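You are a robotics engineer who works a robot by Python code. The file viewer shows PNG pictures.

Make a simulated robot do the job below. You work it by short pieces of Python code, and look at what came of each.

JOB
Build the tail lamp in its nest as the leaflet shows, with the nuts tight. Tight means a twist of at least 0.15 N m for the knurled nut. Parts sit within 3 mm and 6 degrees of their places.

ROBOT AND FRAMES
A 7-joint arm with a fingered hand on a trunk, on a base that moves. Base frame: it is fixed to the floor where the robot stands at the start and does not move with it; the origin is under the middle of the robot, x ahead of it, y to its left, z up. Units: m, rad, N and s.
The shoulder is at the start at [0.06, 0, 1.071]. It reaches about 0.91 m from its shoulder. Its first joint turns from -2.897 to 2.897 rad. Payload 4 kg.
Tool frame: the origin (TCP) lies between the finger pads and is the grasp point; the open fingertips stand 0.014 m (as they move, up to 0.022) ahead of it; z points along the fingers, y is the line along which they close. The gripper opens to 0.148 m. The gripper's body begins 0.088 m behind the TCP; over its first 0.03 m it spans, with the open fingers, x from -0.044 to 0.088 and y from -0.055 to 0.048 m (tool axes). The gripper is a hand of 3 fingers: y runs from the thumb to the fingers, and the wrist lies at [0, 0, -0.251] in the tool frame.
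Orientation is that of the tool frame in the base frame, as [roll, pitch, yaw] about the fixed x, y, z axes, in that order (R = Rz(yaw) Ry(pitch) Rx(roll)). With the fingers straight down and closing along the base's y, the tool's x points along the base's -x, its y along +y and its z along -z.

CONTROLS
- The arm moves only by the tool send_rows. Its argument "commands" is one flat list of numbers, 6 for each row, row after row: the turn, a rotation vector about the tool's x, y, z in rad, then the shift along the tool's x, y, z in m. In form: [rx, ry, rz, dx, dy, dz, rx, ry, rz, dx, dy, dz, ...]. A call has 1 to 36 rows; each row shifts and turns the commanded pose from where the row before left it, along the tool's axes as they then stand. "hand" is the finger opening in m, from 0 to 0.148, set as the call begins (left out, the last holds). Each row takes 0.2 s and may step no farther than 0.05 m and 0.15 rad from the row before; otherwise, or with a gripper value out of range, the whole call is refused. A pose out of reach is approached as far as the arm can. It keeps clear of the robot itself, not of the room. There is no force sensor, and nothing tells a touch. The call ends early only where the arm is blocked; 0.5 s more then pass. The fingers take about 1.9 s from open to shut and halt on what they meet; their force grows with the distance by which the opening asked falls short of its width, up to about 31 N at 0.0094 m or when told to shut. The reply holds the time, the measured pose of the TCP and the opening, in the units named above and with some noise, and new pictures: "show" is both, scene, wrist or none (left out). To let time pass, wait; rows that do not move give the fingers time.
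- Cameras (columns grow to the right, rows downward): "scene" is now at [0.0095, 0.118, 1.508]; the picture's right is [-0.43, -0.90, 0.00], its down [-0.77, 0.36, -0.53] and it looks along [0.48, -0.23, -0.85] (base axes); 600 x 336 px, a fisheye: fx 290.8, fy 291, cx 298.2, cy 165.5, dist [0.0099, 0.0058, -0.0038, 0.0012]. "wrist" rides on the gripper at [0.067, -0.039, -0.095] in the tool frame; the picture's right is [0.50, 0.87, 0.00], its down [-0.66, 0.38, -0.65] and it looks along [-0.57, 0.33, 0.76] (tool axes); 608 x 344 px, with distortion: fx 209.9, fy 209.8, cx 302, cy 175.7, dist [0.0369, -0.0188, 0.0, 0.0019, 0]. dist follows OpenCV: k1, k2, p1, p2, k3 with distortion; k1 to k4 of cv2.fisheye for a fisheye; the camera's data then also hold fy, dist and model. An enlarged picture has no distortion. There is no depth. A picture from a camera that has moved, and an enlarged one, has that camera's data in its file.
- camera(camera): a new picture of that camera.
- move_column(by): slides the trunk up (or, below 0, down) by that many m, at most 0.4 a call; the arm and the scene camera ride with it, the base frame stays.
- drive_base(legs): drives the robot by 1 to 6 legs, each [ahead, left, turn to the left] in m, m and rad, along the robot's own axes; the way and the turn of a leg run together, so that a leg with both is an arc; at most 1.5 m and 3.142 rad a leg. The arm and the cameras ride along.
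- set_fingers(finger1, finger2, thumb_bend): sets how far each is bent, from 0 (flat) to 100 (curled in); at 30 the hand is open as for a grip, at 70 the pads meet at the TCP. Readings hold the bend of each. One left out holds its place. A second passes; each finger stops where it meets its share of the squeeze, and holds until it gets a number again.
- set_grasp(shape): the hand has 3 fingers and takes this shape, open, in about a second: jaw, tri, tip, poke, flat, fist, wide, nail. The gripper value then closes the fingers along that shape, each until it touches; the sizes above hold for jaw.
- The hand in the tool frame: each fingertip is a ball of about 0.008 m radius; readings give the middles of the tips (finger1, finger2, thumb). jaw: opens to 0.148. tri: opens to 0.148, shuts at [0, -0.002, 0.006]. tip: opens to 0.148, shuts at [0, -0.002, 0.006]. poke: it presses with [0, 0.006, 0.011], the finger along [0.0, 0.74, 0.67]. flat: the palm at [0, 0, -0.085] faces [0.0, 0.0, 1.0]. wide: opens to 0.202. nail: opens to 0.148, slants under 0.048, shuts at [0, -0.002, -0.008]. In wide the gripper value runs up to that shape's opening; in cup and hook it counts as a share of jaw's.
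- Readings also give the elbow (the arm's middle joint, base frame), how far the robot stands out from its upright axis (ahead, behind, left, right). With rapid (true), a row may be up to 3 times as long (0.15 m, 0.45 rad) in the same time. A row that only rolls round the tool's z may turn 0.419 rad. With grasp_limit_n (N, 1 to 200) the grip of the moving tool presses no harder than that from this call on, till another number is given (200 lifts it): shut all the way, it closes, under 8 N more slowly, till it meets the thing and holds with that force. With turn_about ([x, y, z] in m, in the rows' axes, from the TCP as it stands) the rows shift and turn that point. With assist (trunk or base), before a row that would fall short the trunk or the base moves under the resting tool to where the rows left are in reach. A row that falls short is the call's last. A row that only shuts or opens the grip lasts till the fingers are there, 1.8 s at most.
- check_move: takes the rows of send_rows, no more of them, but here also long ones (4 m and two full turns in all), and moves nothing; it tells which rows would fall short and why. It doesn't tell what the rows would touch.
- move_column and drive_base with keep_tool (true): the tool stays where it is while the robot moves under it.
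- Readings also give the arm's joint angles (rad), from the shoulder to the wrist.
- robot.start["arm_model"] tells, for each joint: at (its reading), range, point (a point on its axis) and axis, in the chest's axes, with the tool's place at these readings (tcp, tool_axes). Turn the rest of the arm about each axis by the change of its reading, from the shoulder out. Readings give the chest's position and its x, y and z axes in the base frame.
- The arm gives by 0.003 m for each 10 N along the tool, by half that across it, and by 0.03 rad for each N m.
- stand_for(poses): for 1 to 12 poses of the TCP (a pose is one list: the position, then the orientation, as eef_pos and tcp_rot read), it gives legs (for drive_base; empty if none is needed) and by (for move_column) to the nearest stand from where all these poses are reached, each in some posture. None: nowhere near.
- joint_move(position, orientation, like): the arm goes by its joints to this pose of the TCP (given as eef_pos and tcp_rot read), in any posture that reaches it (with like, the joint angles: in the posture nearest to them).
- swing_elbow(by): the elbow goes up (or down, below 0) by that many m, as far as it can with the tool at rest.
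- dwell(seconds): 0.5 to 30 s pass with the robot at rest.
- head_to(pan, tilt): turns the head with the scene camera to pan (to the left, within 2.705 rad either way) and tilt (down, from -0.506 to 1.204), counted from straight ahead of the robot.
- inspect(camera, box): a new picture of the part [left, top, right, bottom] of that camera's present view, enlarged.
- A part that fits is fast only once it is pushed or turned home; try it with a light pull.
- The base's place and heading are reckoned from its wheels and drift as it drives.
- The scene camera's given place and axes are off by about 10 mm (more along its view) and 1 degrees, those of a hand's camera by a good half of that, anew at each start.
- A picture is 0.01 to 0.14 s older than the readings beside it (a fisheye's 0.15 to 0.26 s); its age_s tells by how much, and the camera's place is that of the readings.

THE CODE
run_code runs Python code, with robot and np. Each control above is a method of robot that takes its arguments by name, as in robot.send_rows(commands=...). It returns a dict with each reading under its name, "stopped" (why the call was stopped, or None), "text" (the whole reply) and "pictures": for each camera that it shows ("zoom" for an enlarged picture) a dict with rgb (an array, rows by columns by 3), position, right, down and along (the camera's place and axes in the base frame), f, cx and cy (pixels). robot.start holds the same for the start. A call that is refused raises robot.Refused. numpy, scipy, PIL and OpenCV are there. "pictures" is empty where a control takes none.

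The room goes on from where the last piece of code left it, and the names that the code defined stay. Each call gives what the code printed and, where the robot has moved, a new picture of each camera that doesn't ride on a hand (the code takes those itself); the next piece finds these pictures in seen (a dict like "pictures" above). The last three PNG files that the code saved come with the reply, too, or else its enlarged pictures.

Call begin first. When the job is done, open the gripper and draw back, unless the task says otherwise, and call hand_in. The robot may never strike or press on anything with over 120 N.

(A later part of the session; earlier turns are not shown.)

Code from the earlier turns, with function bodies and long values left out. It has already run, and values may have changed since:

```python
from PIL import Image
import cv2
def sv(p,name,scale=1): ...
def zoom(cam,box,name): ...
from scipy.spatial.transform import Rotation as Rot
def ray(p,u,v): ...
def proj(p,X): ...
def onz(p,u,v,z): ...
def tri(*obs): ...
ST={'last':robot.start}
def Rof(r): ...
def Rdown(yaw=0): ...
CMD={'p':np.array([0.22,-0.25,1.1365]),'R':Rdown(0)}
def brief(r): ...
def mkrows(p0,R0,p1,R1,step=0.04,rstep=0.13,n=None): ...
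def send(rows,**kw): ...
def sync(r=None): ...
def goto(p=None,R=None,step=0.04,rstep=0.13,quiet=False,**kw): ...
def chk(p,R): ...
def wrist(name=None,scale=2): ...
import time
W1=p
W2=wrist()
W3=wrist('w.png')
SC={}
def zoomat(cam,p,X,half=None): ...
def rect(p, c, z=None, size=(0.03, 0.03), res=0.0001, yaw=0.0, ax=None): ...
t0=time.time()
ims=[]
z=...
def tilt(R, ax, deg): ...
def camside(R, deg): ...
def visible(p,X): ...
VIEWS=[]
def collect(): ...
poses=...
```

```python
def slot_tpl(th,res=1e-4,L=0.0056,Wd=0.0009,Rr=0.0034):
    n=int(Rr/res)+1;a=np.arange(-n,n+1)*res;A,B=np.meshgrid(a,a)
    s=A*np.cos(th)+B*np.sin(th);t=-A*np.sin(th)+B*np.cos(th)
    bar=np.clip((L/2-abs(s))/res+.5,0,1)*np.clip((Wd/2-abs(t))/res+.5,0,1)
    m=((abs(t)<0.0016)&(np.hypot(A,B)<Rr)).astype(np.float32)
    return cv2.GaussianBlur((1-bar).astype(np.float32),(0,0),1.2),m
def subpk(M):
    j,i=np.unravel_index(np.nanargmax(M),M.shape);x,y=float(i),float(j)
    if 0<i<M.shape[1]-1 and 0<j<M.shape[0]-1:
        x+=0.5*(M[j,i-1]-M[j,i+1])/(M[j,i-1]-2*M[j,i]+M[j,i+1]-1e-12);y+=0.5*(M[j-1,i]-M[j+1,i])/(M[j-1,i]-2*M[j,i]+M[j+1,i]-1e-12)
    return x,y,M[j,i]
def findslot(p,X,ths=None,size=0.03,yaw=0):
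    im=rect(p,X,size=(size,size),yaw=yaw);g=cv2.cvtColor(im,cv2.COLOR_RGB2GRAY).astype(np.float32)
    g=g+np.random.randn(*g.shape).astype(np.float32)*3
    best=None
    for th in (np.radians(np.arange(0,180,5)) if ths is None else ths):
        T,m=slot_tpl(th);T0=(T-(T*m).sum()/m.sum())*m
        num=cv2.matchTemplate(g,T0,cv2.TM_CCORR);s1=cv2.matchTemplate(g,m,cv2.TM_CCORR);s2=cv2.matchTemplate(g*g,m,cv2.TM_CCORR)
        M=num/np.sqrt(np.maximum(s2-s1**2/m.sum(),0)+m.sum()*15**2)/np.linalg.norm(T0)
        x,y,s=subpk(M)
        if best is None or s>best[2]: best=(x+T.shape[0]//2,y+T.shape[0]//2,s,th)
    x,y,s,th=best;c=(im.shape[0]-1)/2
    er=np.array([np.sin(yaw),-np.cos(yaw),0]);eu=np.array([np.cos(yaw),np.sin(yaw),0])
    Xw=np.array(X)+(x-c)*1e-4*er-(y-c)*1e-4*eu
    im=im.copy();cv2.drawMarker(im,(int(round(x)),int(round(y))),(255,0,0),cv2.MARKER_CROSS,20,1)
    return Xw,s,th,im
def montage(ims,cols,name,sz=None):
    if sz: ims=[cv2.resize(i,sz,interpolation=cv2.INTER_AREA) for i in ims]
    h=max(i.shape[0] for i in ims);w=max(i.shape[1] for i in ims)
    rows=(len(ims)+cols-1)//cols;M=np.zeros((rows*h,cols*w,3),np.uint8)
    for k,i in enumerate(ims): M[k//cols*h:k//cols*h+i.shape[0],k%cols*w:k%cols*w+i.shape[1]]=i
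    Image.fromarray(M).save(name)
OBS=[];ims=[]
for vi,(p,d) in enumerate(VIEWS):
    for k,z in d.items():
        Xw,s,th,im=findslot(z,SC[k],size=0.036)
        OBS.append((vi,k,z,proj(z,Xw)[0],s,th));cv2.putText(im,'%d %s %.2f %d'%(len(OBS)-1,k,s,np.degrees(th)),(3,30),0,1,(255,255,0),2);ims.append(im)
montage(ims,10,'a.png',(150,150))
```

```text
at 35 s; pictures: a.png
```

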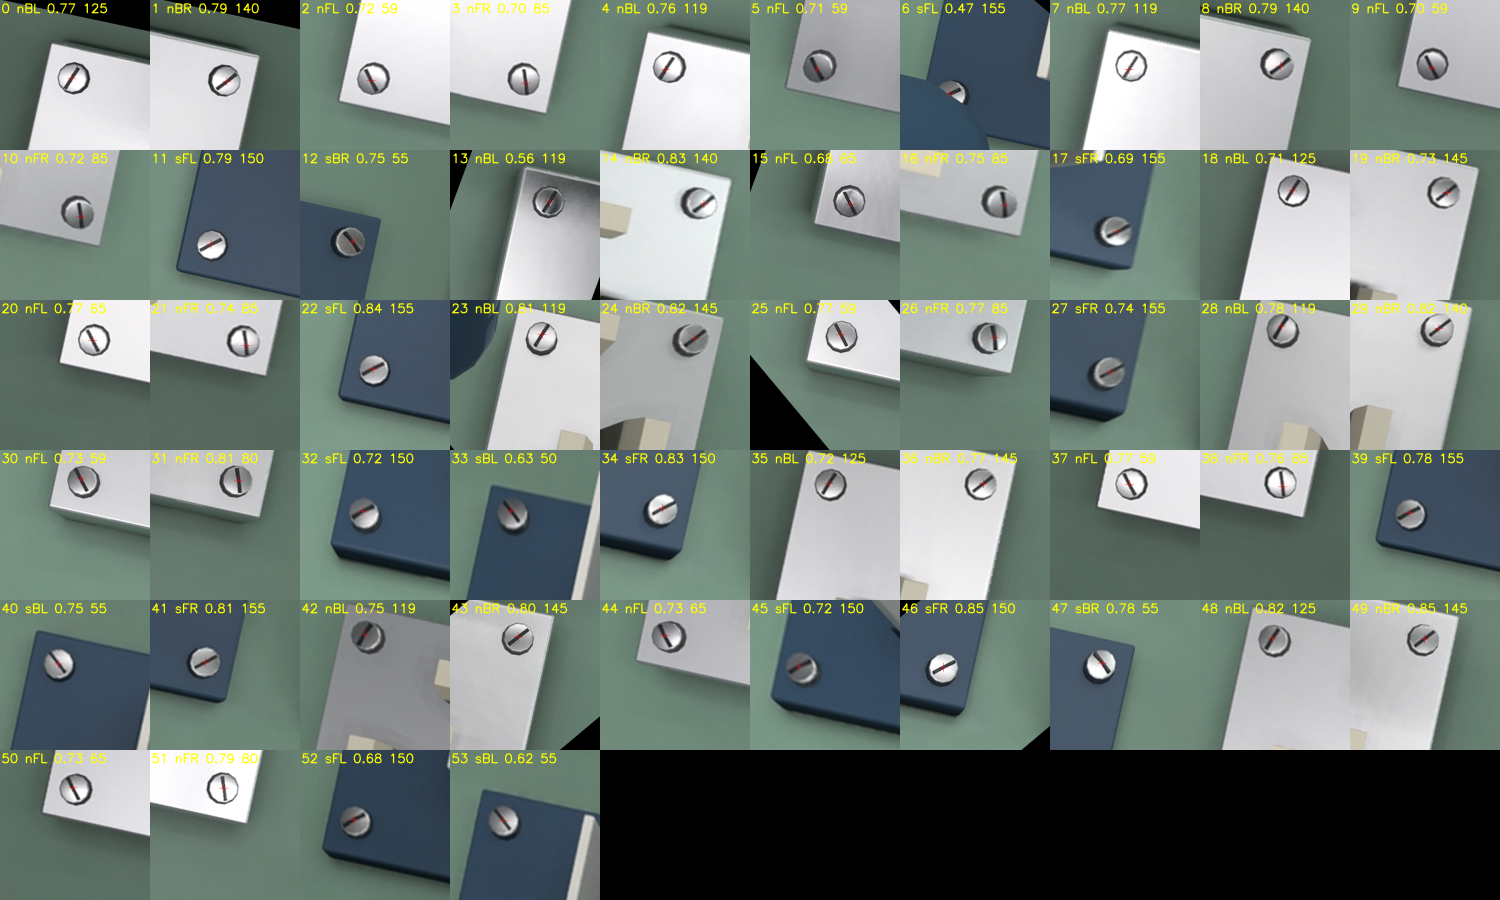

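```python
from scipy.optimize import least_squares
def corr(p,c):
    q=dict(p);Rc=np.stack([p['right'],p['down'],p['along']],1)
    U,_,Vt=np.linalg.svd(Rc);Rc=U@Vt
    q['position']=np.array(p['position'])+Rc@c[3:6];Rn=Rc@Rot.from_rotvec(c[:3]).as_matrix()
    q['right'],q['down'],q['along']=Rn.T
    if len(c)>6:
        q['f']=p['f']*(1+c[6])
        if 'fy' in p:q['fy']=p['fy']*(1+c[6])
    return q
keys=list(SC)
def resid(x,obs,nc):
    c=x[:nc];P=x[nc:].reshape(-1,3);out=[]
    for vi,k,z,uv,s,th in obs:
        q=corr(z,c);X=P[keys.index(k)];out+=list((proj(q,X)[0]-uv)/q['f']*np.linalg.norm(X-q['position'])*1000)
    return np.array(out)
obs=[o for i,o in enumerate(OBS) if i!=6]
for nc in (7,6):
    x0=np.r_[np.zeros(nc),np.array([SC[k] for k in keys]).ravel()]
    s=least_squares(resid,x0,args=(obs,nc),loss='soft_l1',f_scale=0.2,x_scale=1e-3)
    rr=resid(s.x,obs,nc);print(nc,s.x[:nc],'rms mm',rr.std(),abs(rr).max());print(s.x[nc:].reshape(-1,3))
    print('sd',np.sqrt(np.diag(np.linalg.inv(s.jac.T@s.jac)))[:nc+3]*rr.std()*1000)
rr=rr.reshape(-1,2)
for vi in range(len(VIEWS)): print(vi,np.array([r_ for r_,o in zip(rr,obs) if o[0]==vi]).round(2).tolist())
```

```text
7 [-0.0046  0.0035  0.0048 -0.0022 -0.0041 -0.0087  0.0003] rms mm 0.49499870768391485 1.9300346371044401
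[[ 0.5639 -0.0366  0.8075]
 [ 0.5168 -0.2469  0.8075]
 [ 0.4814 -0.0182  0.8072]
 [ 0.4341 -0.2281  0.8078]
 [ 0.6402  0.0027  0.8046]
 [ 0.7027 -0.0112  0.8052]
 [ 0.5695 -0.3151  0.8039]
 [ 0.6324 -0.3295  0.8029]]
sd [3.2612 2.705  2.781  0.8183 1.3212 1.3637 5.3362 0.452  0.4456 1.1184]
6 [-0.0045  0.0034  0.0048 -0.0022 -0.0041 -0.0086] rms mm 0.4951838007204451 1.9314412123163829
[[ 0.5639 -0.0366  0.8075]
 [ 0.5168 -0.2469  0.8075]
 [ 0.4814 -0.0182  0.8072]
 [ 0.4341 -0.2281  0.8078]
 [ 0.6402  0.0027  0.8047]
 [ 0.7028 -0.0112  0.8052]
 [ 0.5695 -0.3151  0.8039]
 [ 0.6324 -0.3295  0.8029]]
sd [3.1838 2.6373 2.7825 0.7928 1.2649 0.8529 0.4514 0.4457 1.0451]
0 [[-0.12, -0.25], [1.93, 0.0], [0.14, 0.03], [0.98, 0.39]]
1 [[-0.32, 0.93], [-0.32, 0.8]]
2 [[1.11, -1.12], [0.35, -0.21], [0.44, -0.93], [0.08, -0.64], [0.16, -0.58], [0.62, 0.0]]
3 [[-0.56, 0.39], [-1.05, -0.16], [-0.41, -0.29], [-1.19, -0.06], [-1.32, -0.09]]
4 [[-0.16, 0.02], [-0.12, -0.18], [-0.22, -0.01], [0.21, 0.1], [-0.21, -0.29]]
5 [[-0.1, -0.08], [0.05, 0.2], [-0.07, 0.41], [-0.37, 0.3], [0.08, 0.1]]
6 [[0.29, -0.62], [0.22, -0.42], [0.24, -0.06], [0.58, -0.8], [-0.01, -0.12], [-0.03, -0.13], [0.21, -0.6]]
7 [[-0.38, 0.23], [-0.36, -0.22], [-0.35, 0.47], [-0.16, 0.17], [-0.61, -0.07], [-0.29, 0.01], [-0.63, 0.01]]
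8 [[0.6, -0.03], [0.57, 0.12], [0.5, -0.18], [0.76, 0.23], [-0.17, 0.21], [0.79, -0.1]]
9 [[-0.06, 0.73], [-0.18, 0.57], [-0.05, 0.63], [0.46, 0.12], [-0.1, 0.6], [0.23, 0.82]]
at 35 s; pictures: none, as the robot has not moved
```

```python
def resid2(x,obs,sp=0.0005,sr=0.003):
    c=x[:6];P=x[6:30].reshape(-1,3);V=x[30:].reshape(-1,6);out=[]
    for vi,k,z,uv,s,th in obs:
        q=corr(z,c+V[vi]);X=P[keys.index(k)];out+=list((proj(q,X)[0]-uv)/q['f']*np.linalg.norm(X-q['position'])*1000/0.1)
    return np.r_[out,(V[:,:3]/sr).ravel(),(V[:,3:]/sp).ravel()]
x0=np.r_[s.x,np.zeros(6*len(VIEWS))]
s2=least_squares(resid2,x0,args=(obs,0.001,0.004),x_scale=1e-3)
rr=resid2(s2.x,obs)[:2*len(obs)]*0.1
print(s2.x[:6],rr.std(),abs(rr).max());print(s2.x[6:30].reshape(-1,3));print((s2.x[30:].reshape(-1,6)*1000).round(1))
for vi in (0,3):
    p,d=VIEWS[vi]
    for k,z in d.items(): print(vi,k,z['position'],z['right'],z['along'],z['f'],z['cx'],z['cy'],z['age_s'])
```

```text
[-0.0003  0.0039 -0.0001 -0.0017 -0.0023 -0.0074] 0.10889746460635547 0.5299847333460549
[[ 0.563  -0.0372  0.8095]
 [ 0.5177 -0.2456  0.809 ]
 [ 0.4812 -0.0194  0.8096]
 [ 0.4357 -0.2275  0.8096]
 [ 0.639   0.0025  0.8053]
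 [ 0.7014 -0.011   0.8052]
 [ 0.5701 -0.3127  0.8053]
 [ 0.6326 -0.3268  0.8049]]
[[ 2.   2.1 -0.   0.   0.2 -0.8]
 [-2.4 -0.3  0.6 -0.   0.3 -0.7]
 [ 1.  -1.   1.   0.5 -0.2 -0.3]
 [-2.8 -1.6 -0.3 -0.5 -0.7  0.2]
 [ 2.7  0.9 -1.8 -0.7  0.3  0.7]
 [ 0.8 -0.1 -2.3 -0.1  0.5 -0. ]
 [ 0.6  0.5  1.6  0.3 -0.3  0.5]
 [-1.6 -0.   0.4 -0.3 -1.   0.6]
 [-0.1  2.7  1.1 -0.2  0.2 -0. ]
 [-0.1 -3.1 -0.3  1.   0.6 -0.1]]
0 nBL [ 0.5566 -0.1359  1.073 ] [-0.2081 -0.9781  0.0031] [-0.6414  0.1341 -0.7555] 1292.2 890.7 1067.6 0.021
0 nBR [ 0.5566 -0.1359  1.073 ] [-0.2081 -0.9781  0.0031] [-0.6414  0.1341 -0.7555] 1297.6 -375.5 1067.2 0.021
0 nFL [ 0.5566 -0.1359  1.073 ] [-0.2081 -0.9781  0.0031] [-0.6414  0.1341 -0.7555] 1288.2 772.5 635.6 0.021
0 nFR [ 0.5566 -0.1359  1.073 ] [-0.2081 -0.9781  0.0031] [-0.6414  0.1341 -0.7555] 1288.2 -231.2 631.2 0.021
3 nBL [ 0.5486 -0.0064  1.0132] [ 0.9386 -0.3451  0.0029] [-0.2237 -0.6146 -0.7565] 1292.2 170.7 1028.7 0.048
3 nBR [ 0.5486 -0.0064  1.0132] [ 0.9386 -0.3451  0.0029] [-0.2237 -0.6146 -0.7565] 1283.4 111.9 -2.6 0.048
3 nFL [ 0.5486 -0.0064  1.0132] [ 0.9386 -0.3451  0.0029] [-0.2237 -0.6146 -0.7565] 1290.9 761.5 933.0 0.048
3 nFR [ 0.5486 -0.0064  1.0132] [ 0.9386 -0.3451  0.0029] [-0.2237 -0.6146 -0.7565] 1277.6 445.9 -32.8 0.048
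3 sFR [ 0.5486 -0.0064  1.0132] [ 0.9386 -0.3451  0.0029] [-0.2237 -0.6146 -0.7565] 1285.8 -168.3 -116.6 0.048
at 35 s; pictures: none, as the robot has not moved
```

```python
WC=s2.x[:6].copy();LM={k:v.copy() for k,v in zip(keys,s2.x[6:30].reshape(-1,3))}
TH={k:np.median([o[5] for o in obs if o[1]==k]) for k in keys}
r=goto([0.42,-0.15,1.12],Rdown(np.radians(-100)))
r=robot.dwell(seconds=0.7)
def scene(name=None,scale=2):
    r=robot.camera(camera='scene');p=r['pictures']['scene']
    if name: sv(p,name,scale)
    return p
p=scene();ims=[];SO=[]
for k in keys:
    z=zoomat('scene',p,LM[k],half=25)
    Xw,sc_,th,im=findslot(z,LM[k],ths=[TH[k]],size=0.07);SO.append((k,z,proj(z,Xw)[0],sc_));print(k,Xw-LM[k],sc_,z['f']);ims.append(im)
montage(ims,4,'a.png',(300,300))
```

```text
t 38.4 pos [ 0.4213 -0.1506  1.1201] err mm [ 1.3 -0.6  0.1] rot err [ 0.003 -0.002  0.002] w 0.1481
nBL [ 0.027  -0.0021  0.    ] 0.77674663 2238.2
nBR [ 0.0244 -0.009   0.    ] 0.86991423 2238.2
nFL [ 0.024  -0.0001  0.    ] 0.8151219 2238.2
nFR [ 0.0208 -0.0072  0.    ] 0.8164986 2238.2
sFL [ 0.0298 -0.0014  0.    ] 0.728419 2238.2
sBL [ 0.0314 -0.0034  0.    ] 0.4999787 2238.2
sFR [ 0.0262 -0.0124  0.    ] 0.8455443 2238.2
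sBR [ 0.0257 -0.0103  0.    ] 0.27954814 2238.2
at 39 s; pictures: scene, a.png
```

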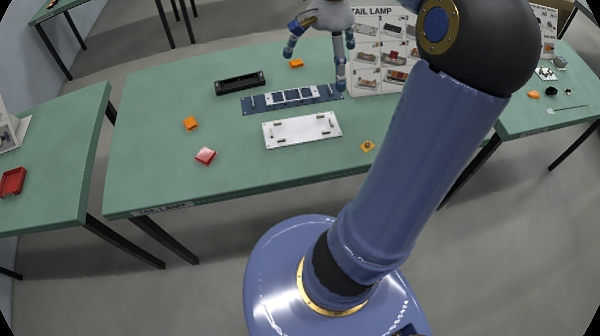

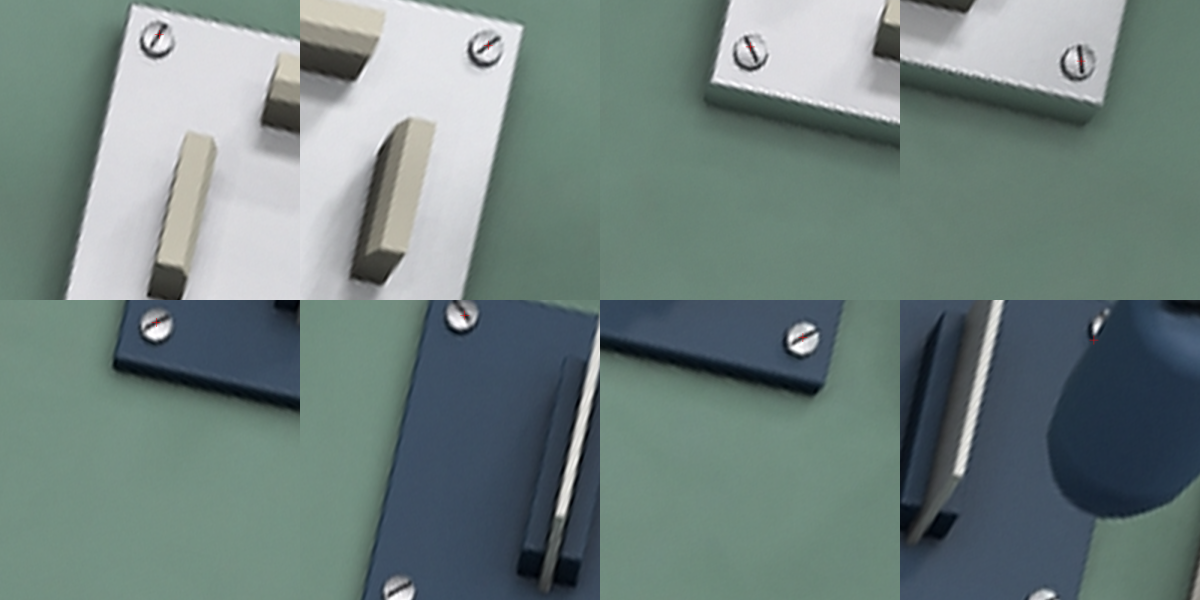

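```python
def fitcam(ob,c0,sr,sp,sig=0.15):
    # ob: list of (picture, uv, X)
    def f(c):
        out=[]
        for z,uv,X in ob:
            q=corr(z,c);out+=list((proj(q,X)[0]-uv)/q['f']*np.linalg.norm(X-q['position'])*1000/sig)
        return np.r_[out,(c[:3]-c0[:3])/sr,(c[3:]-c0[3:])/sp]
    s=least_squares(f,c0,x_scale=1e-3,loss='soft_l1',f_scale=2)
    return s.x,f(s.x)[:-6]*sig
SCc,rr=fitcam([(z,uv,LM[k]) for k,z,uv,sc_ in SO if sc_>0.6],np.zeros(6),0.017,0.012)
print(SCc,rr)
r=robot.move_column(by=0.06);print(r['text'])
```

```text
[-0.01   -0.009  -0.0063  0.0151  0.0077  0.0152] [-0.1733  0.1367  0.1009  0.0884  0.2928  0.0436 -0.2538 -0.2218 -0.0507 -0.124   0.0951  0.0429]
t: 40.4
eef_pos: [0.4212, -0.1503, 1.1794]
tcp_rot: [3.14, -0.003, 1.398]
gripper_width: 0.1481
shape: jaw
bend: [30.0, 30.0, 30.0]
fingertips: [[0.0709, 0.0411, 0.0059], [-0.071, 0.0411, 0.0061], [0.0001, -0.082, 0.0058]]
joint angles: [1.489, 0.234, 1.276, 1.686, -0.225, 1.389, -0.007]
elbow: [0.1019, -0.0866, 1.4577]
trunk travel left (down, up): [-0.566, 0.024]
robot x, y, heading: [-0.0015, 0.0013, -0.001]
stands out: [0.485, 0.285, 0.309, 0.261]
chest position: [-0.0005, -0.0006, 1.1286]
chest axes: [[1.0, 0.0, 0.0], [0.0, 1.0, -0.0001], [0.0, 0.0001, 1.0]]
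head pan, tilt: [-0.442, 1.011]
at 40 s; pictures: scene
```

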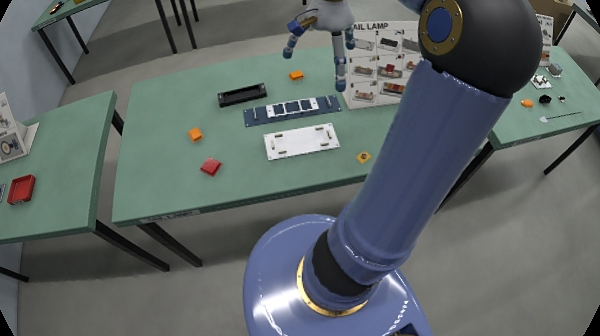

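```python
r=robot.drive_base(legs=[[0,0,-0.214],[0.09,0.05,0]]);print(r['text']);ST['last']=r;sync()
r=robot.head_to(pan=-0.3,tilt=1.1);ST['last']=r
```

```text
t: 42.6
eef_pos: [0.477, -0.2045, 1.1799]
tcp_rot: [3.139, -0.002, 1.188]
gripper_width: 0.1481
shape: jaw
bend: [30.0, 30.0, 30.0]
fingertips: [[0.0709, 0.0411, 0.0059], [-0.071, 0.0411, 0.0061], [0.0001, -0.082, 0.0058]]
joint angles: [1.487, 0.234, 1.276, 1.684, -0.225, 1.389, -0.007]
elbow: [0.1775, -0.0743, 1.4549]
trunk travel left (down, up): [-0.564, 0.026]
robot x, y, heading: [0.0987, 0.0316, -0.212]
stands out: [0.486, 0.353, 0.31, 0.289]
chest position: [0.0961, 0.0309, 1.1298]
chest axes: [[0.9783, -0.2072, -0.0004], [0.2072, 0.9783, -0.0003], [0.0005, 0.0002, 1.0]]
head pan, tilt: [-0.442, 1.011]
at 44 s; pictures: scene
```

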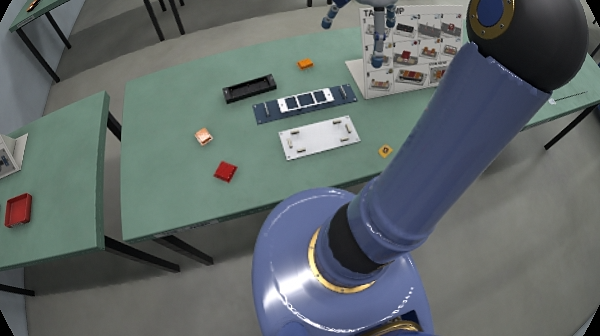

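```python
c0=np.mean([LM[k] for k in keys[:4]],0)
dl=(LM['nBL']-LM['nBR']+LM['nFL']-LM['nFR']);yw=np.arctan2(-dl[0],dl[1])
G={'R':Rot.from_euler('z',yw).as_matrix(),'t':np.array([c0[0],c0[1],0])}
LT={k:G['R'].T@(v-G['t']) for k,v in LM.items()};THT={k:v+yw for k,v in TH.items()}
print(np.degrees(yw));[print(k,v) for k,v in LT.items()]
CC={'wrist':WC,'scene':SCc}
def toT(p,cam):
    q=corr(p,CC[cam]);q['position']=G['R'].T@(q['position']-G['t'])
    for k in('right','down','along'): q[k]=G['R'].T@q[k]
    q['cam']=cam;return q
def pic(cam='wrist',name=None,scale=2):
    p=toT(robot.camera(camera=cam)['pictures'][cam],cam)
    if name: sv(p,name,scale)
    return p
def zT(p,X,half=50,name=None,scale=1):
    z=toT(zoomat(p['cam'],p,X,half),p['cam'])
    if 'dc' in p: z=corr(z,p['dc'])
    if name: sv(z,name,scale)
    return z
def zB(p,box,name=None,scale=1):
    z=toT(robot.inspect(camera=p['cam'],box=[float(b) for b in box])['pictures']['zoom'],p['cam'])
    if 'dc' in p: z=corr(z,p['dc'])
    if name: sv(z,name,scale)
    return z
def marks(p,size=0.024,thr=0.6,ks=None,show=None):
    ob=[];ims=[]
    for k in (ks or LT):
        X=LT[k]
        if p['cam']=='wrist':
            u,v=proj(p,X)[0]
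            if (X-p['position'])@p['along']<0.03 or not(8<u<600 and 6<v<300): continue
        z=zT(p,X,50 if p['cam']=='wrist' else 25)
        Xw,s_,th,im=findslot(z,X,ths=[THT[k]],size=size)
        cv2.putText(im,'%s %.2f'%(k,s_),(3,20),0,0.6,(255,255,0),2);ims.append(im)
        if s_>thr: ob.append((z,proj(z,Xw)[0],X,k,Xw))
    if show and ims: montage(ims,8,show,(150,150))
    return ob
def locate(p,**kw):
    ob=marks(p,**kw)
    if not ob: print('no marks');return p
    c,rr=fitcam([o[:3] for o in ob],np.zeros(6),0.0025,0.0007 if p['cam']=='wrist' else 0.002,sig=0.12)
    print(p['cam'],'marks',[o[3] for o in ob],'corr',(c*1000).round(1),'res',abs(rr).max().round(2))
    q=corr(p,c);q['dc']=c;return q
def tool(r=None):
    r=r or ST['last'];return G['R'].T@(np.array(r['eef_pos'])-G['t']),G['R'].T@Rof(r)
def cur(): return G['R'].T@(CMD['p']-G['t']),G['R'].T@CMD['R']
def go(p=None,R=None,quiet=False,**kw):
    p0,R0=cur();p=p0 if p is None else np.array(p,float);R=R0 if R is None else R
    r=goto(G['R']@p+G['t'],G['R']@R,quiet=True,**kw)
    if not quiet: rep()
    return r
def rep():
    r=ST['last'];pm,Rm=tool();p,R=cur()
    print('t %.1f'%r['t'],'T',pm,'err',((pm-p)*1000).round(1),'rot',(Rot.from_matrix(Rm@R.T).as_rotvec()*1000).round(0),'w',r['gripper_width'],'bend',r['bend'],'j7',r['joint angles'][6])
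def ckT(p,R): return chk(G['R']@np.array(p,float)+G['t'],G['R']@R).split('\n')[0]
def Y(deg): return Rdown(np.radians(deg))
def wait(s=0.5):
    ST['last']=robot.dwell(seconds=s);return ST['last']
def regis(obs):
    A=np.array([o[2] for o in obs]);B=np.array([o[4] for o in obs])
    f=lambda x:((A@Rot.from_euler('z',x[2]).as_matrix().T)[:,:2]+x[:2]-B[:,:2]).ravel()*1000
    s=least_squares(f,np.zeros(3),loss='soft_l1',f_scale=0.7,x_scale=1e-3);x=s.x
    print('shift',(x*1000).round(2),'rms',f(x).std().round(2),len(obs))
    G['t']=G['t']+G['R']@np.array([x[0],x[1],0]);G['R']=G['R']@Rot.from_euler('z',x[2]).as_matrix()
go([0.0,0.02,0.95],Y(-90));wait()
p=pic('wrist','w.png');o1=marks(p,size=0.036,show='a.png');print([(o[3],((o[4]-o[2])*1000).round(1)) for o in o1])
```

```text
-12.301005654595036
nBL [0.0418 0.1066 0.8095]
nBR [ 0.0419 -0.1067  0.809 ]
nFL [-0.0418  0.1065  0.8096]
nFR [-0.0419 -0.1064  0.8096]
sFL [0.1077 0.1615 0.8053]
sBL [0.1714 0.1617 0.8052]
sFR [ 0.1075 -0.1611  0.8053]
sBR [ 0.1715 -0.1616  0.8049]
t 45.7 T [0.0001 0.0236 0.9515] err [0.1 3.6 1.5] rot [-3. -1.  3.] w 0.1481 bend [30.0, 30.0, 30.0] j7 0.426
[('nBL', array([-1.3,  0.8,  0. ])), ('nBR', array([-1.5,  1.4,  0. ])), ('nFR', array([-0.9,  1.7,  0. ])), ('sFL', array([-1.6,  0.4,  0. ])), ('sBL', array([-2.1, -0.1,  0. ])), ('sFR', array([-1.7,  1.6,  0. ])), ('sBR', array([-1.9,  1.5,  0. ]))]
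at 46 s; pictures: scene, w.png, a.png
```

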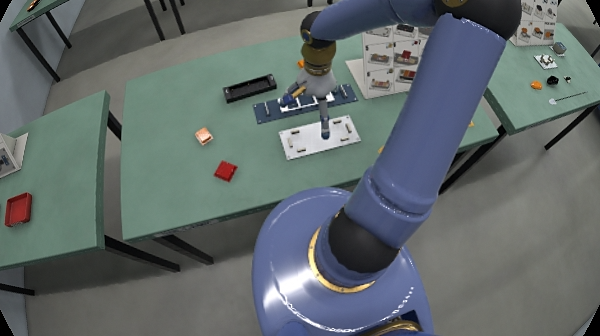

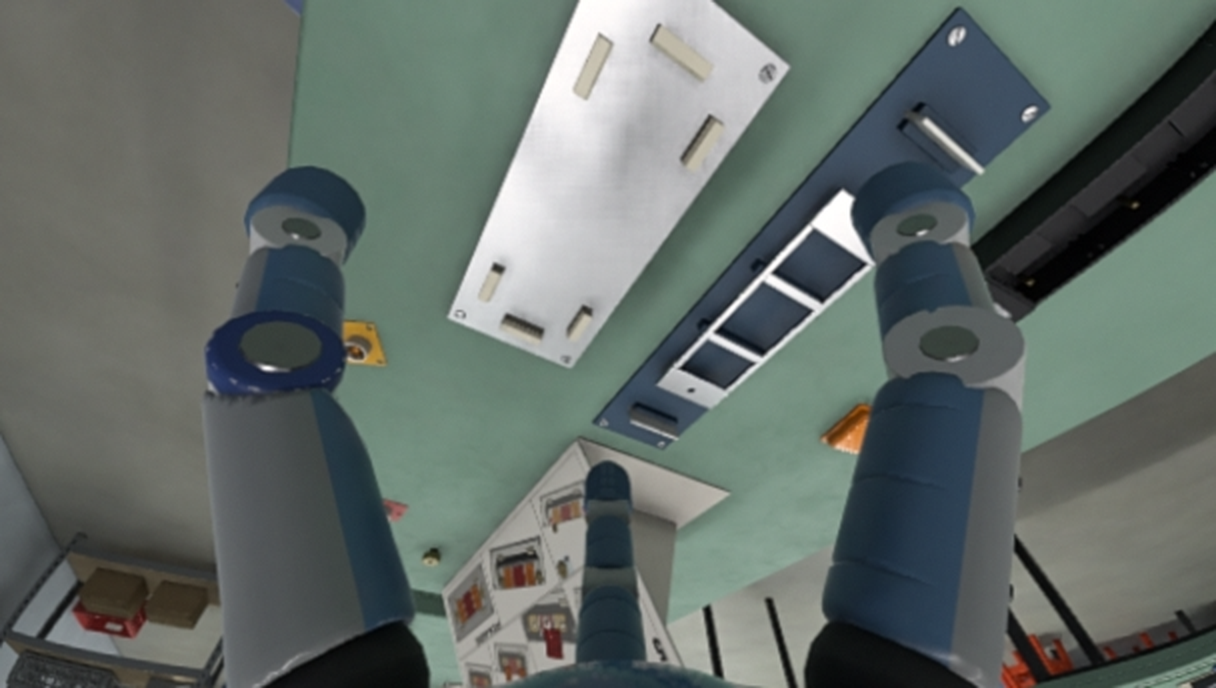

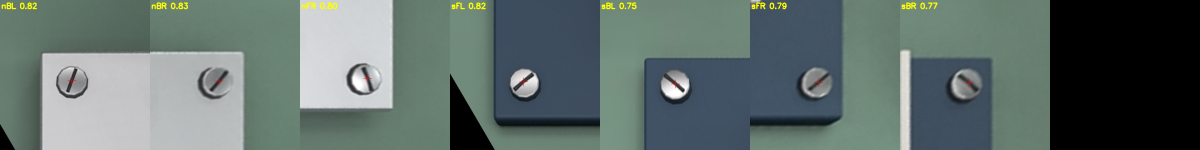

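```python
for k in LT:
    if k[0]=='n': LT[k]=np.array([np.sign(LT[k][0])*0.04185,np.sign(LT[k][1])*0.10655,0.8094])
    else: LT[k]=np.array([0.1076 if k[1]=='F' else 0.1715,np.sign(LT[k][1])*0.1615,0.8052])
go([0.0,0.0,0.95],Y(-210));wait()
p=pic('wrist');o2=marks(p,size=0.03)
go([-0.02,0.0,0.93],Y(-30));wait()
p=pic('wrist');o3=marks(p,size=0.03)
regis(o1+o2+o3)
def grid(im,c,res,step=0.005,lab=0.01,yaw=0,col=(255,255,0)):
    im=im.copy();H,W=im.shape[:2]
    if yaw: c=[0,0]
    for y in np.arange(np.ceil((c[1]-W*res/2)/step),np.floor((c[1]+W*res/2)/step)+1)*step:
        u=int(round((W-1)/2-(y-c[1])/res));big=abs(y/lab-round(y/lab))<1e-6
        cv2.line(im,(u,0),(u,10 if big else 5),col,1)
        if big: cv2.putText(im,'%d'%round(y*1000),(u-10,22),0,0.38,col,1)
    for x in np.arange(np.ceil((c[0]-H*res/2)/step),np.floor((c[0]+H*res/2)/step)+1)*step:
        v=int(round((H-1)/2-(x-c[0])/res));big=abs(x/lab-round(x/lab))<1e-6
        cv2.line(im,(0,v),(10 if big else 5,v),col,1)
        if big: cv2.putText(im,'%d'%round(x*1000),(12,v+4),0,0.38,col,1)
    return im
def inside(z,X,m=2):
    Yc=X-z['position'];zz=Yc@z['along'];u=Yc@z['right']/zz*z['f']+z['cx'];v=Yc@z['down']/zz*z['f']+z['cy'];H,W=z['rgb'].shape[:2]
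    return (u>m)&(u<W-1-m)&(v>m)&(v<H-1-m)&(zz>0)
def mosaic(p,c,size,mag=6,dz=0.03,yaw=0):
    # one big undistorted picture of the region, made of enlarged tiles
    c=np.array(c,float);Rz=Rot.from_euler('z',yaw).as_matrix()
    C=np.array([c+Rz@[a*size[1]/2,b*size[0]/2,h] for a in np.linspace(-1,1,5) for b in np.linspace(-1,1,5) for h in(0,dz)])
    H,W=p['rgb'].shape[:2]
    uv=proj(p,C);lo=np.maximum(uv.min(0)-2,0);hi=np.minimum(uv.max(0)+2,[W,H])
    tw=600/mag if p['cam']=='wrist' else 500/mag;th=tw*(H/W if p['cam']=='wrist' else 1)
    us=np.linspace(lo[0],max(hi[0]-tw,lo[0]),int(max(1,np.ceil((hi[0]-lo[0]-tw)/(tw*0.92))+1)));vs=np.linspace(lo[1],max(hi[1]-th,lo[1]),int(max(1,np.ceil((hi[1]-lo[1]-th)/(th*0.9))+1)))
    tiles=[zB(p,[min(u,W-tw),min(v,H-th),min(u,W-tw)+tw,min(v,H-th)+th]) for v in vs for u in us]
    f=tiles[0]['f'];ex=[]
    for t in tiles:
        h,w=t['rgb'].shape[:2];ex+=[[-t['cx']/t['f'],-t['cy']/t['f']],[(w-t['cx'])/t['f'],(h-t['cy'])/t['f']]]
    ex=np.array(ex)*f;o=ex.min(0);sz=np.ceil(ex.max(0)-o).astype(int)
    acc=np.zeros((sz[1],sz[0],3),np.float32);ws=np.zeros((sz[1],sz[0]),np.float32)
    for t in tiles:
        k=f/t['f'];M=np.array([[k,0,-t['cx']*k-o[0]],[0,k,-t['cy']*k-o[1]]]);h,w=t['rgb'].shape[:2]
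        wt=np.minimum.outer(np.minimum(np.arange(h),np.arange(h)[::-1]),np.minimum(np.arange(w),np.arange(w)[::-1])).astype(np.float32)
        a=cv2.warpAffine(t['rgb'].astype(np.float32),M,tuple(sz),flags=cv2.INTER_CUBIC,borderMode=cv2.BORDER_REPLICATE);w_=cv2.warpAffine(wt,M,tuple(sz))
        acc+=a*w_[...,None];ws+=w_
    q=dict(tiles[0]);q['rgb']=np.clip(acc/np.maximum(ws,1e-6)[...,None],0,255).astype(np.uint8);q['f']=f;q['cx']=-o[0];q['cy']=-o[1]
    return q
def gam(im,g): return (255*(im/255.)**g).astype(np.uint8)
def top(z,c,size,res,name=None,g=1,yaw=0,**kw):
    im=grid(gam(rect(z,c,size=size,res=res,yaw=yaw),g),c,res,yaw=yaw,**kw)
    if name: Image.fromarray(im).save(name)
    return im
p=locate(pic('wrist'))
m=mosaic(p,[0,0,0.808],(0.24,0.11),mag=4,dz=0.012);sv(m,'b.png')
top(m,[0,0,0.808],(0.24,0.11),0.00016,'a.png');NEST1=m
```

```text
t 50.1 T [-0.0005  0.0012  0.9499] err [-0.5  1.2 -0.1] rot [3. 2. 2.] w 0.1481 bend [30.0, 30.0, 30.0] j7 2.14
t 54.9 T [-0.0139  0.0021  0.9354] err [6.1 2.1 5.4] rot [ -1.  -5. 871.] w 0.1481 bend [30.0, 30.0, 30.0] j7 3.009
shift [-0.79  1.16  0.39] rms 0.96 18
wrist marks ['nBL', 'nBR', 'nFL', 'sFL', 'sBL', 'sFR', 'sBR'] corr [ 2.4  1.7 -1.   0.1 -0.4 -0.3] res 0.3
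at 55 s; pictures: scene, b.png, a.png
```

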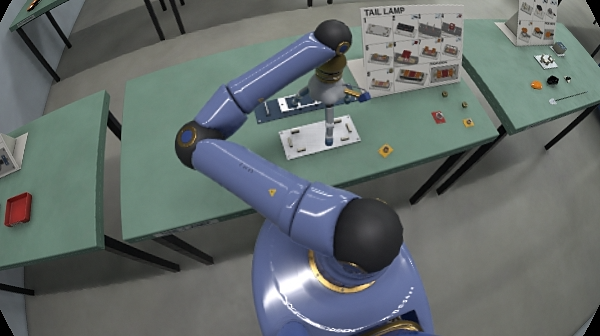

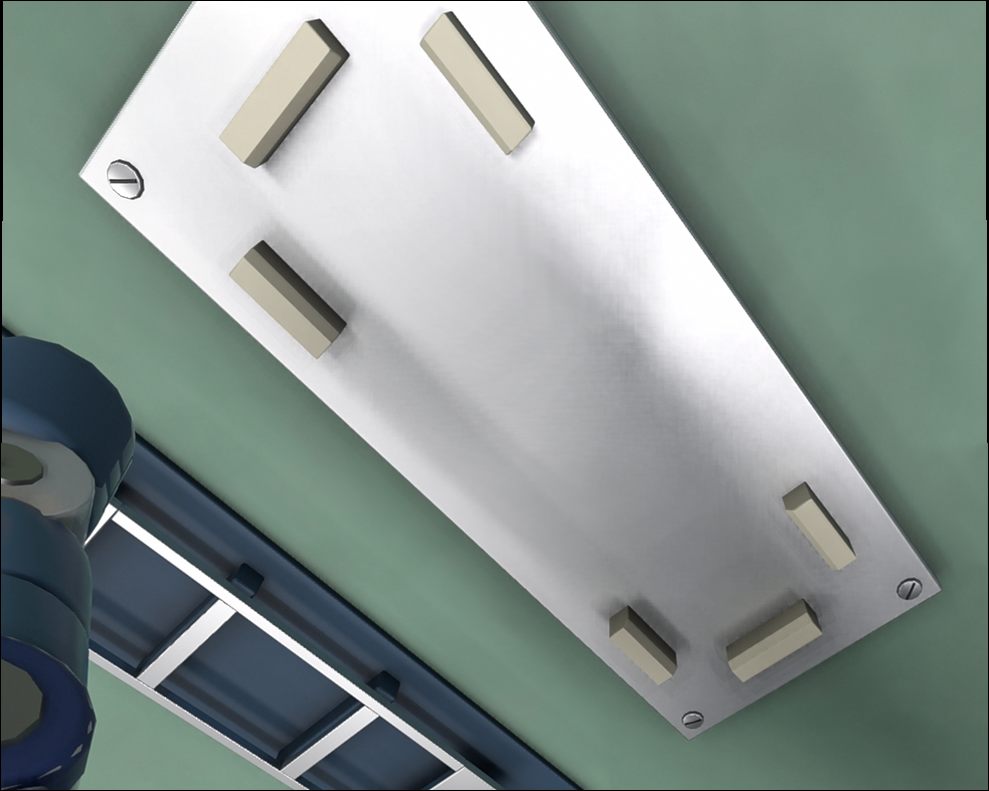

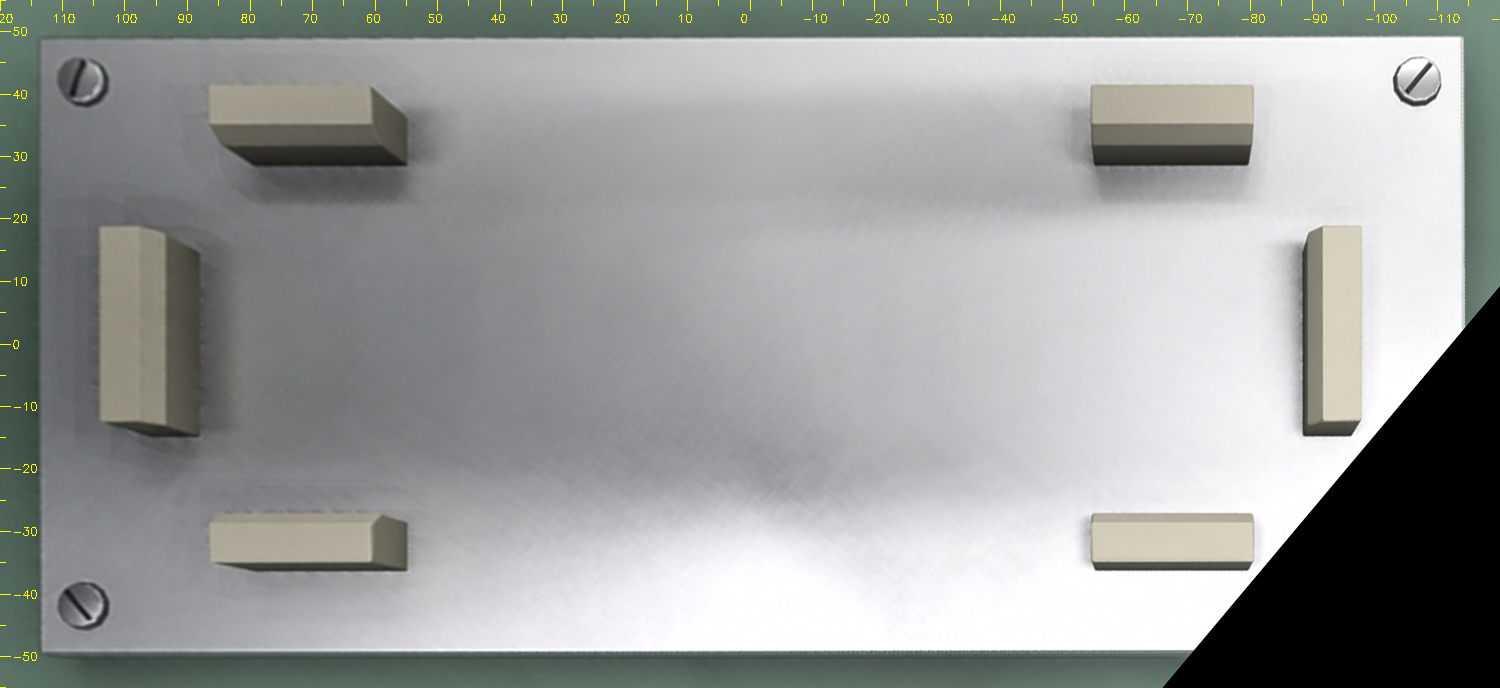

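```python
r=wait();print(r['text']);sync()
def yawof(R): return np.degrees(np.arctan2(-R[0,1],R[1,1]))
print(yawof(cur()[1]))
_send0=send
def send(rows,**kw):
    r=None
    for i in range(0,len(rows),36):
        ch=rows[i:i+36]
        r=robot.send_rows(commands=[float(x) for row in ch for x in row],**kw)
        ST['last']=r
        for row in ch:
            CMD['p']=CMD['p']+CMD['R']@np.array(row[3:]);CMD['R']=CMD['R']@Rot.from_rotvec(row[:3]).as_matrix()
        first=r['text'].split('\n')[0]
        if r['stopped'] or not first.startswith('t:'):
            print('NOTE',r['stopped'],'|',r['text'].split('\nt:')[0][:400])
        e=np.linalg.norm(np.array(r['eef_pos'])-CMD['p']);er=Rot.from_matrix(Rof(r)@CMD['R'].T).magnitude()
        if r['stopped'] or e>0.012 or er>0.08:
            print('FELL SHORT',e,er,r['text']); sync(r); raise RuntimeError('move fell short')
    return r
go([-0.02,0,0.98]);r=go([-0.02,0,0.98],Y(-230));print(r['elbow'],r['joint angles'])
r=go([0,0.03,0.98],Y(-110));print(r['elbow'],r['joint angles'])
```

```text
t: 55.9
eef_pos: [0.4854, -0.1273, 0.9356]
tcp_rot: [3.137, 0.004, -3.013]
gripper_width: 0.1481
shape: jaw
bend: [30.0, 30.0, 30.0]
fingertips: [[0.0709, 0.0411, 0.0059], [-0.071, 0.0411, 0.0061], [0.0001, -0.082, 0.0058]]
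joint angles: [-0.817, 1.709, -1.836, 2.197, 1.531, 1.869, 3.007]
elbow: [0.4514, 0.1803, 1.0926]
trunk travel left (down, up): [-0.564, 0.026]
robot x, y, heading: [0.0983, 0.0314, -0.212]
stands out: [0.479, 0.353, 0.32, 0.289]
chest position: [0.0973, 0.0315, 1.126]
chest axes: [[0.9783, -0.2072, -0.0001], [0.2072, 0.9783, -0.0001], [0.0001, 0.0001, 1.0]]
head pan, tilt: [-0.3, 1.1]
19.647409192543243
t 56.9 T [-0.0197  0.0004  0.9795] err [ 0.3  0.4 -0.5] rot [ 0. -1. -0.] w 0.1481 bend [30.0, 30.0, 30.0] j7 2.991
t 60.4 T [-0.0199 -0.0002  0.9796] err [ 0.1 -0.2 -0.4] rot [-4.  5.  1.] w 0.1481 bend [30.0, 30.0, 30.0] j7 1.119
[0.4326, 0.1919, 1.2214] [-0.881, 1.361, -1.728, 2.19, 1.304, 1.573, 1.119]
t 64.2 T [-0.0001  0.0289  0.9795] err [-0.1 -1.1 -0.5] rot [-6. -1.  7.] w 0.1481 bend [30.0, 30.0, 30.0] j7 -0.789
[0.4037, 0.2026, 1.2861] [-0.97, 1.141, -1.588, 2.147, 1.192, 1.349, -0.789]
at 64 s; pictures: scene
```

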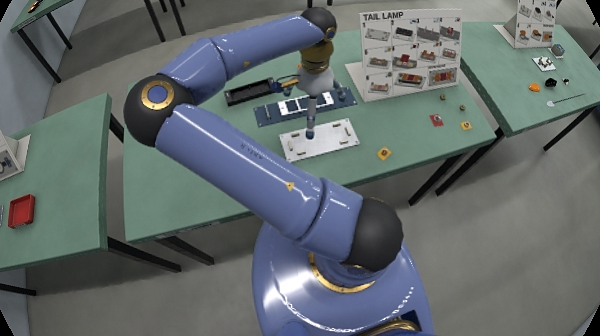

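```python
r=robot.swing_elbow(by=0.2);ST['last']=r;print(r['elbow'],r['joint angles']);rep()
print(ckT([0.2,0.15,0.93],Y(-90)))
r=go([0.21,0.13,0.93],Y(-90));print(r['elbow'],r['joint angles']);wait()
p=locate(pic('wrist','w.png'))
m=mosaic(p,[0.235,0.15,0.80],(0.22,0.1),mag=4,dz=0.04);Image.fromarray(gam(m['rgb'],0.55)).save('b.png');H1=m
```

```text
[0.3048, 0.0321, 1.4507] [-0.454, 0.37, -0.658, 2.15, 0.33, 0.719, -0.068]
t 66.0 T [-0.0002  0.0294  0.9796] err [-0.2 -0.6 -0.4] rot [-8.  0.  3.] w 0.1481 bend [30.0, 30.0, 30.0] j7 -0.068
every row is in reach
t 67.7 T [0.2098 0.1276 0.931 ] err [-0.2 -2.4  1. ] rot [-3.  6. -3.] w 0.1481 bend [30.0, 30.0, 30.0] j7 -0.12
[0.4463, 0.0364, 1.3085] [-0.321, 0.944, -0.419, 1.215, 0.382, 1.065, -0.12]
wrist marks ['nBL', 'nFR', 'sBL', 'sBR'] corr [ 1.3 -0.2 -0.3 -0.4 -1.3 -1.5] res 0.3
at 68 s; pictures: scene, w.png, b.png
```

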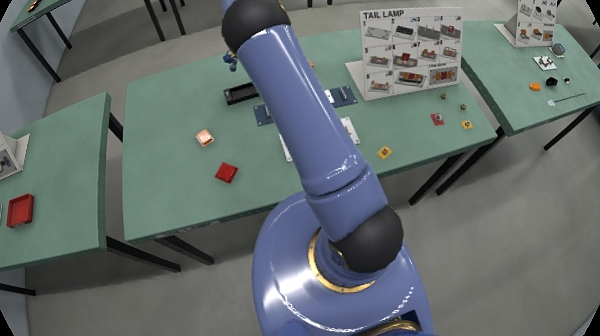

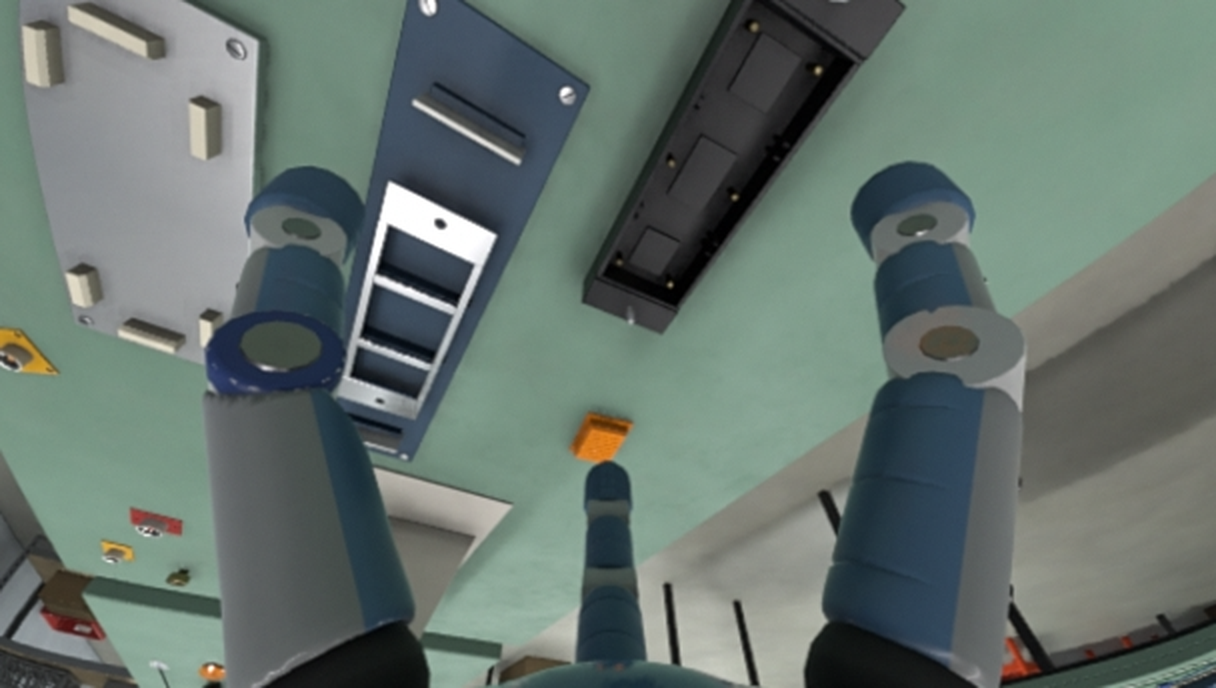

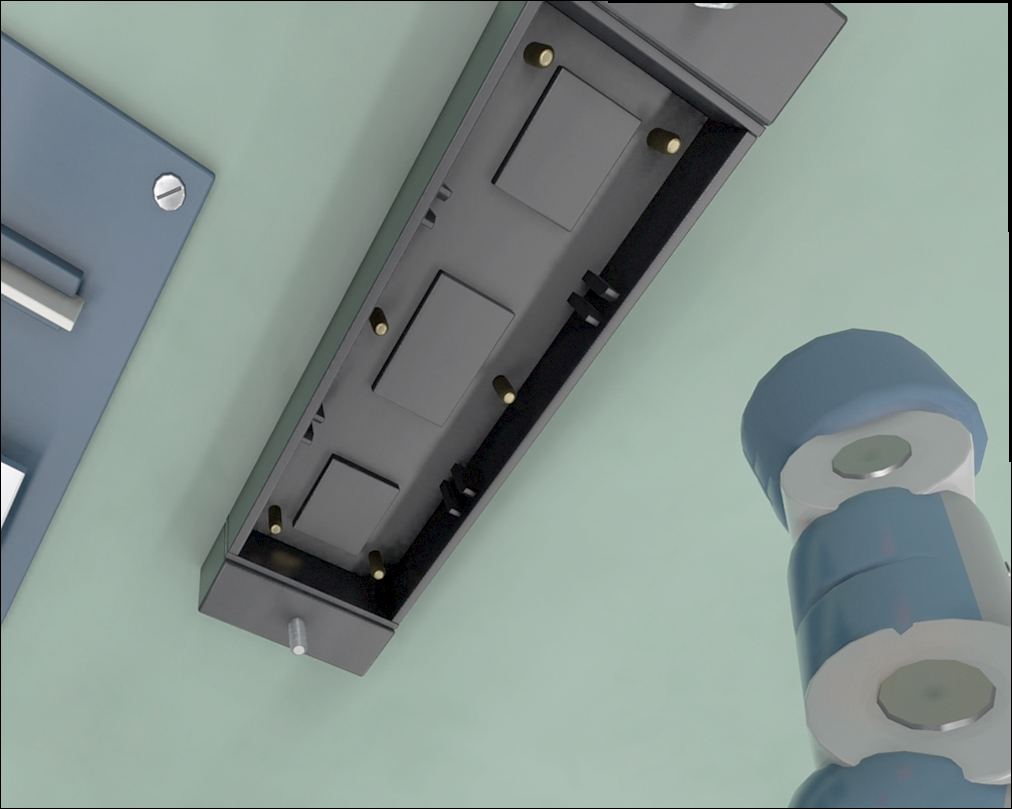

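```python
r=go([0.225,0.165,0.92],Y(-25));print(r['elbow'],r['joint angles']);wait()
p=locate(pic('wrist'))
m=mosaic(p,[0.235,0.165,0.80],(0.22,0.1),mag=4,dz=0.04);Image.fromarray(gam(m['rgb'],0.55)).save('b.png');H2=m
a=top(H1,[0.235,0.165,0.826],(0.22,0.10),0.00016,g=0.55);b=top(H2,[0.235,0.165,0.826],(0.22,0.10),0.00016,g=0.55)
Image.fromarray(np.vstack([a,b])).save('a.png')
```

```text
t 70.4 T [0.2244 0.1642 0.9186] err [-0.6 -0.8 -1.4] rot [-7.  3.  5.] w 0.1481 bend [30.0, 30.0, 30.0] j7 -1.075
[0.4571, 0.0213, 1.2919] [-0.248, 0.988, -0.19, 1.101, 0.173, 1.068, -1.075]
wrist marks ['sBL'] corr [ 4.8  3.1  1.8  2.  -1.7 -0.8] res 0.03
at 71 s; pictures: scene, b.png, a.png
```

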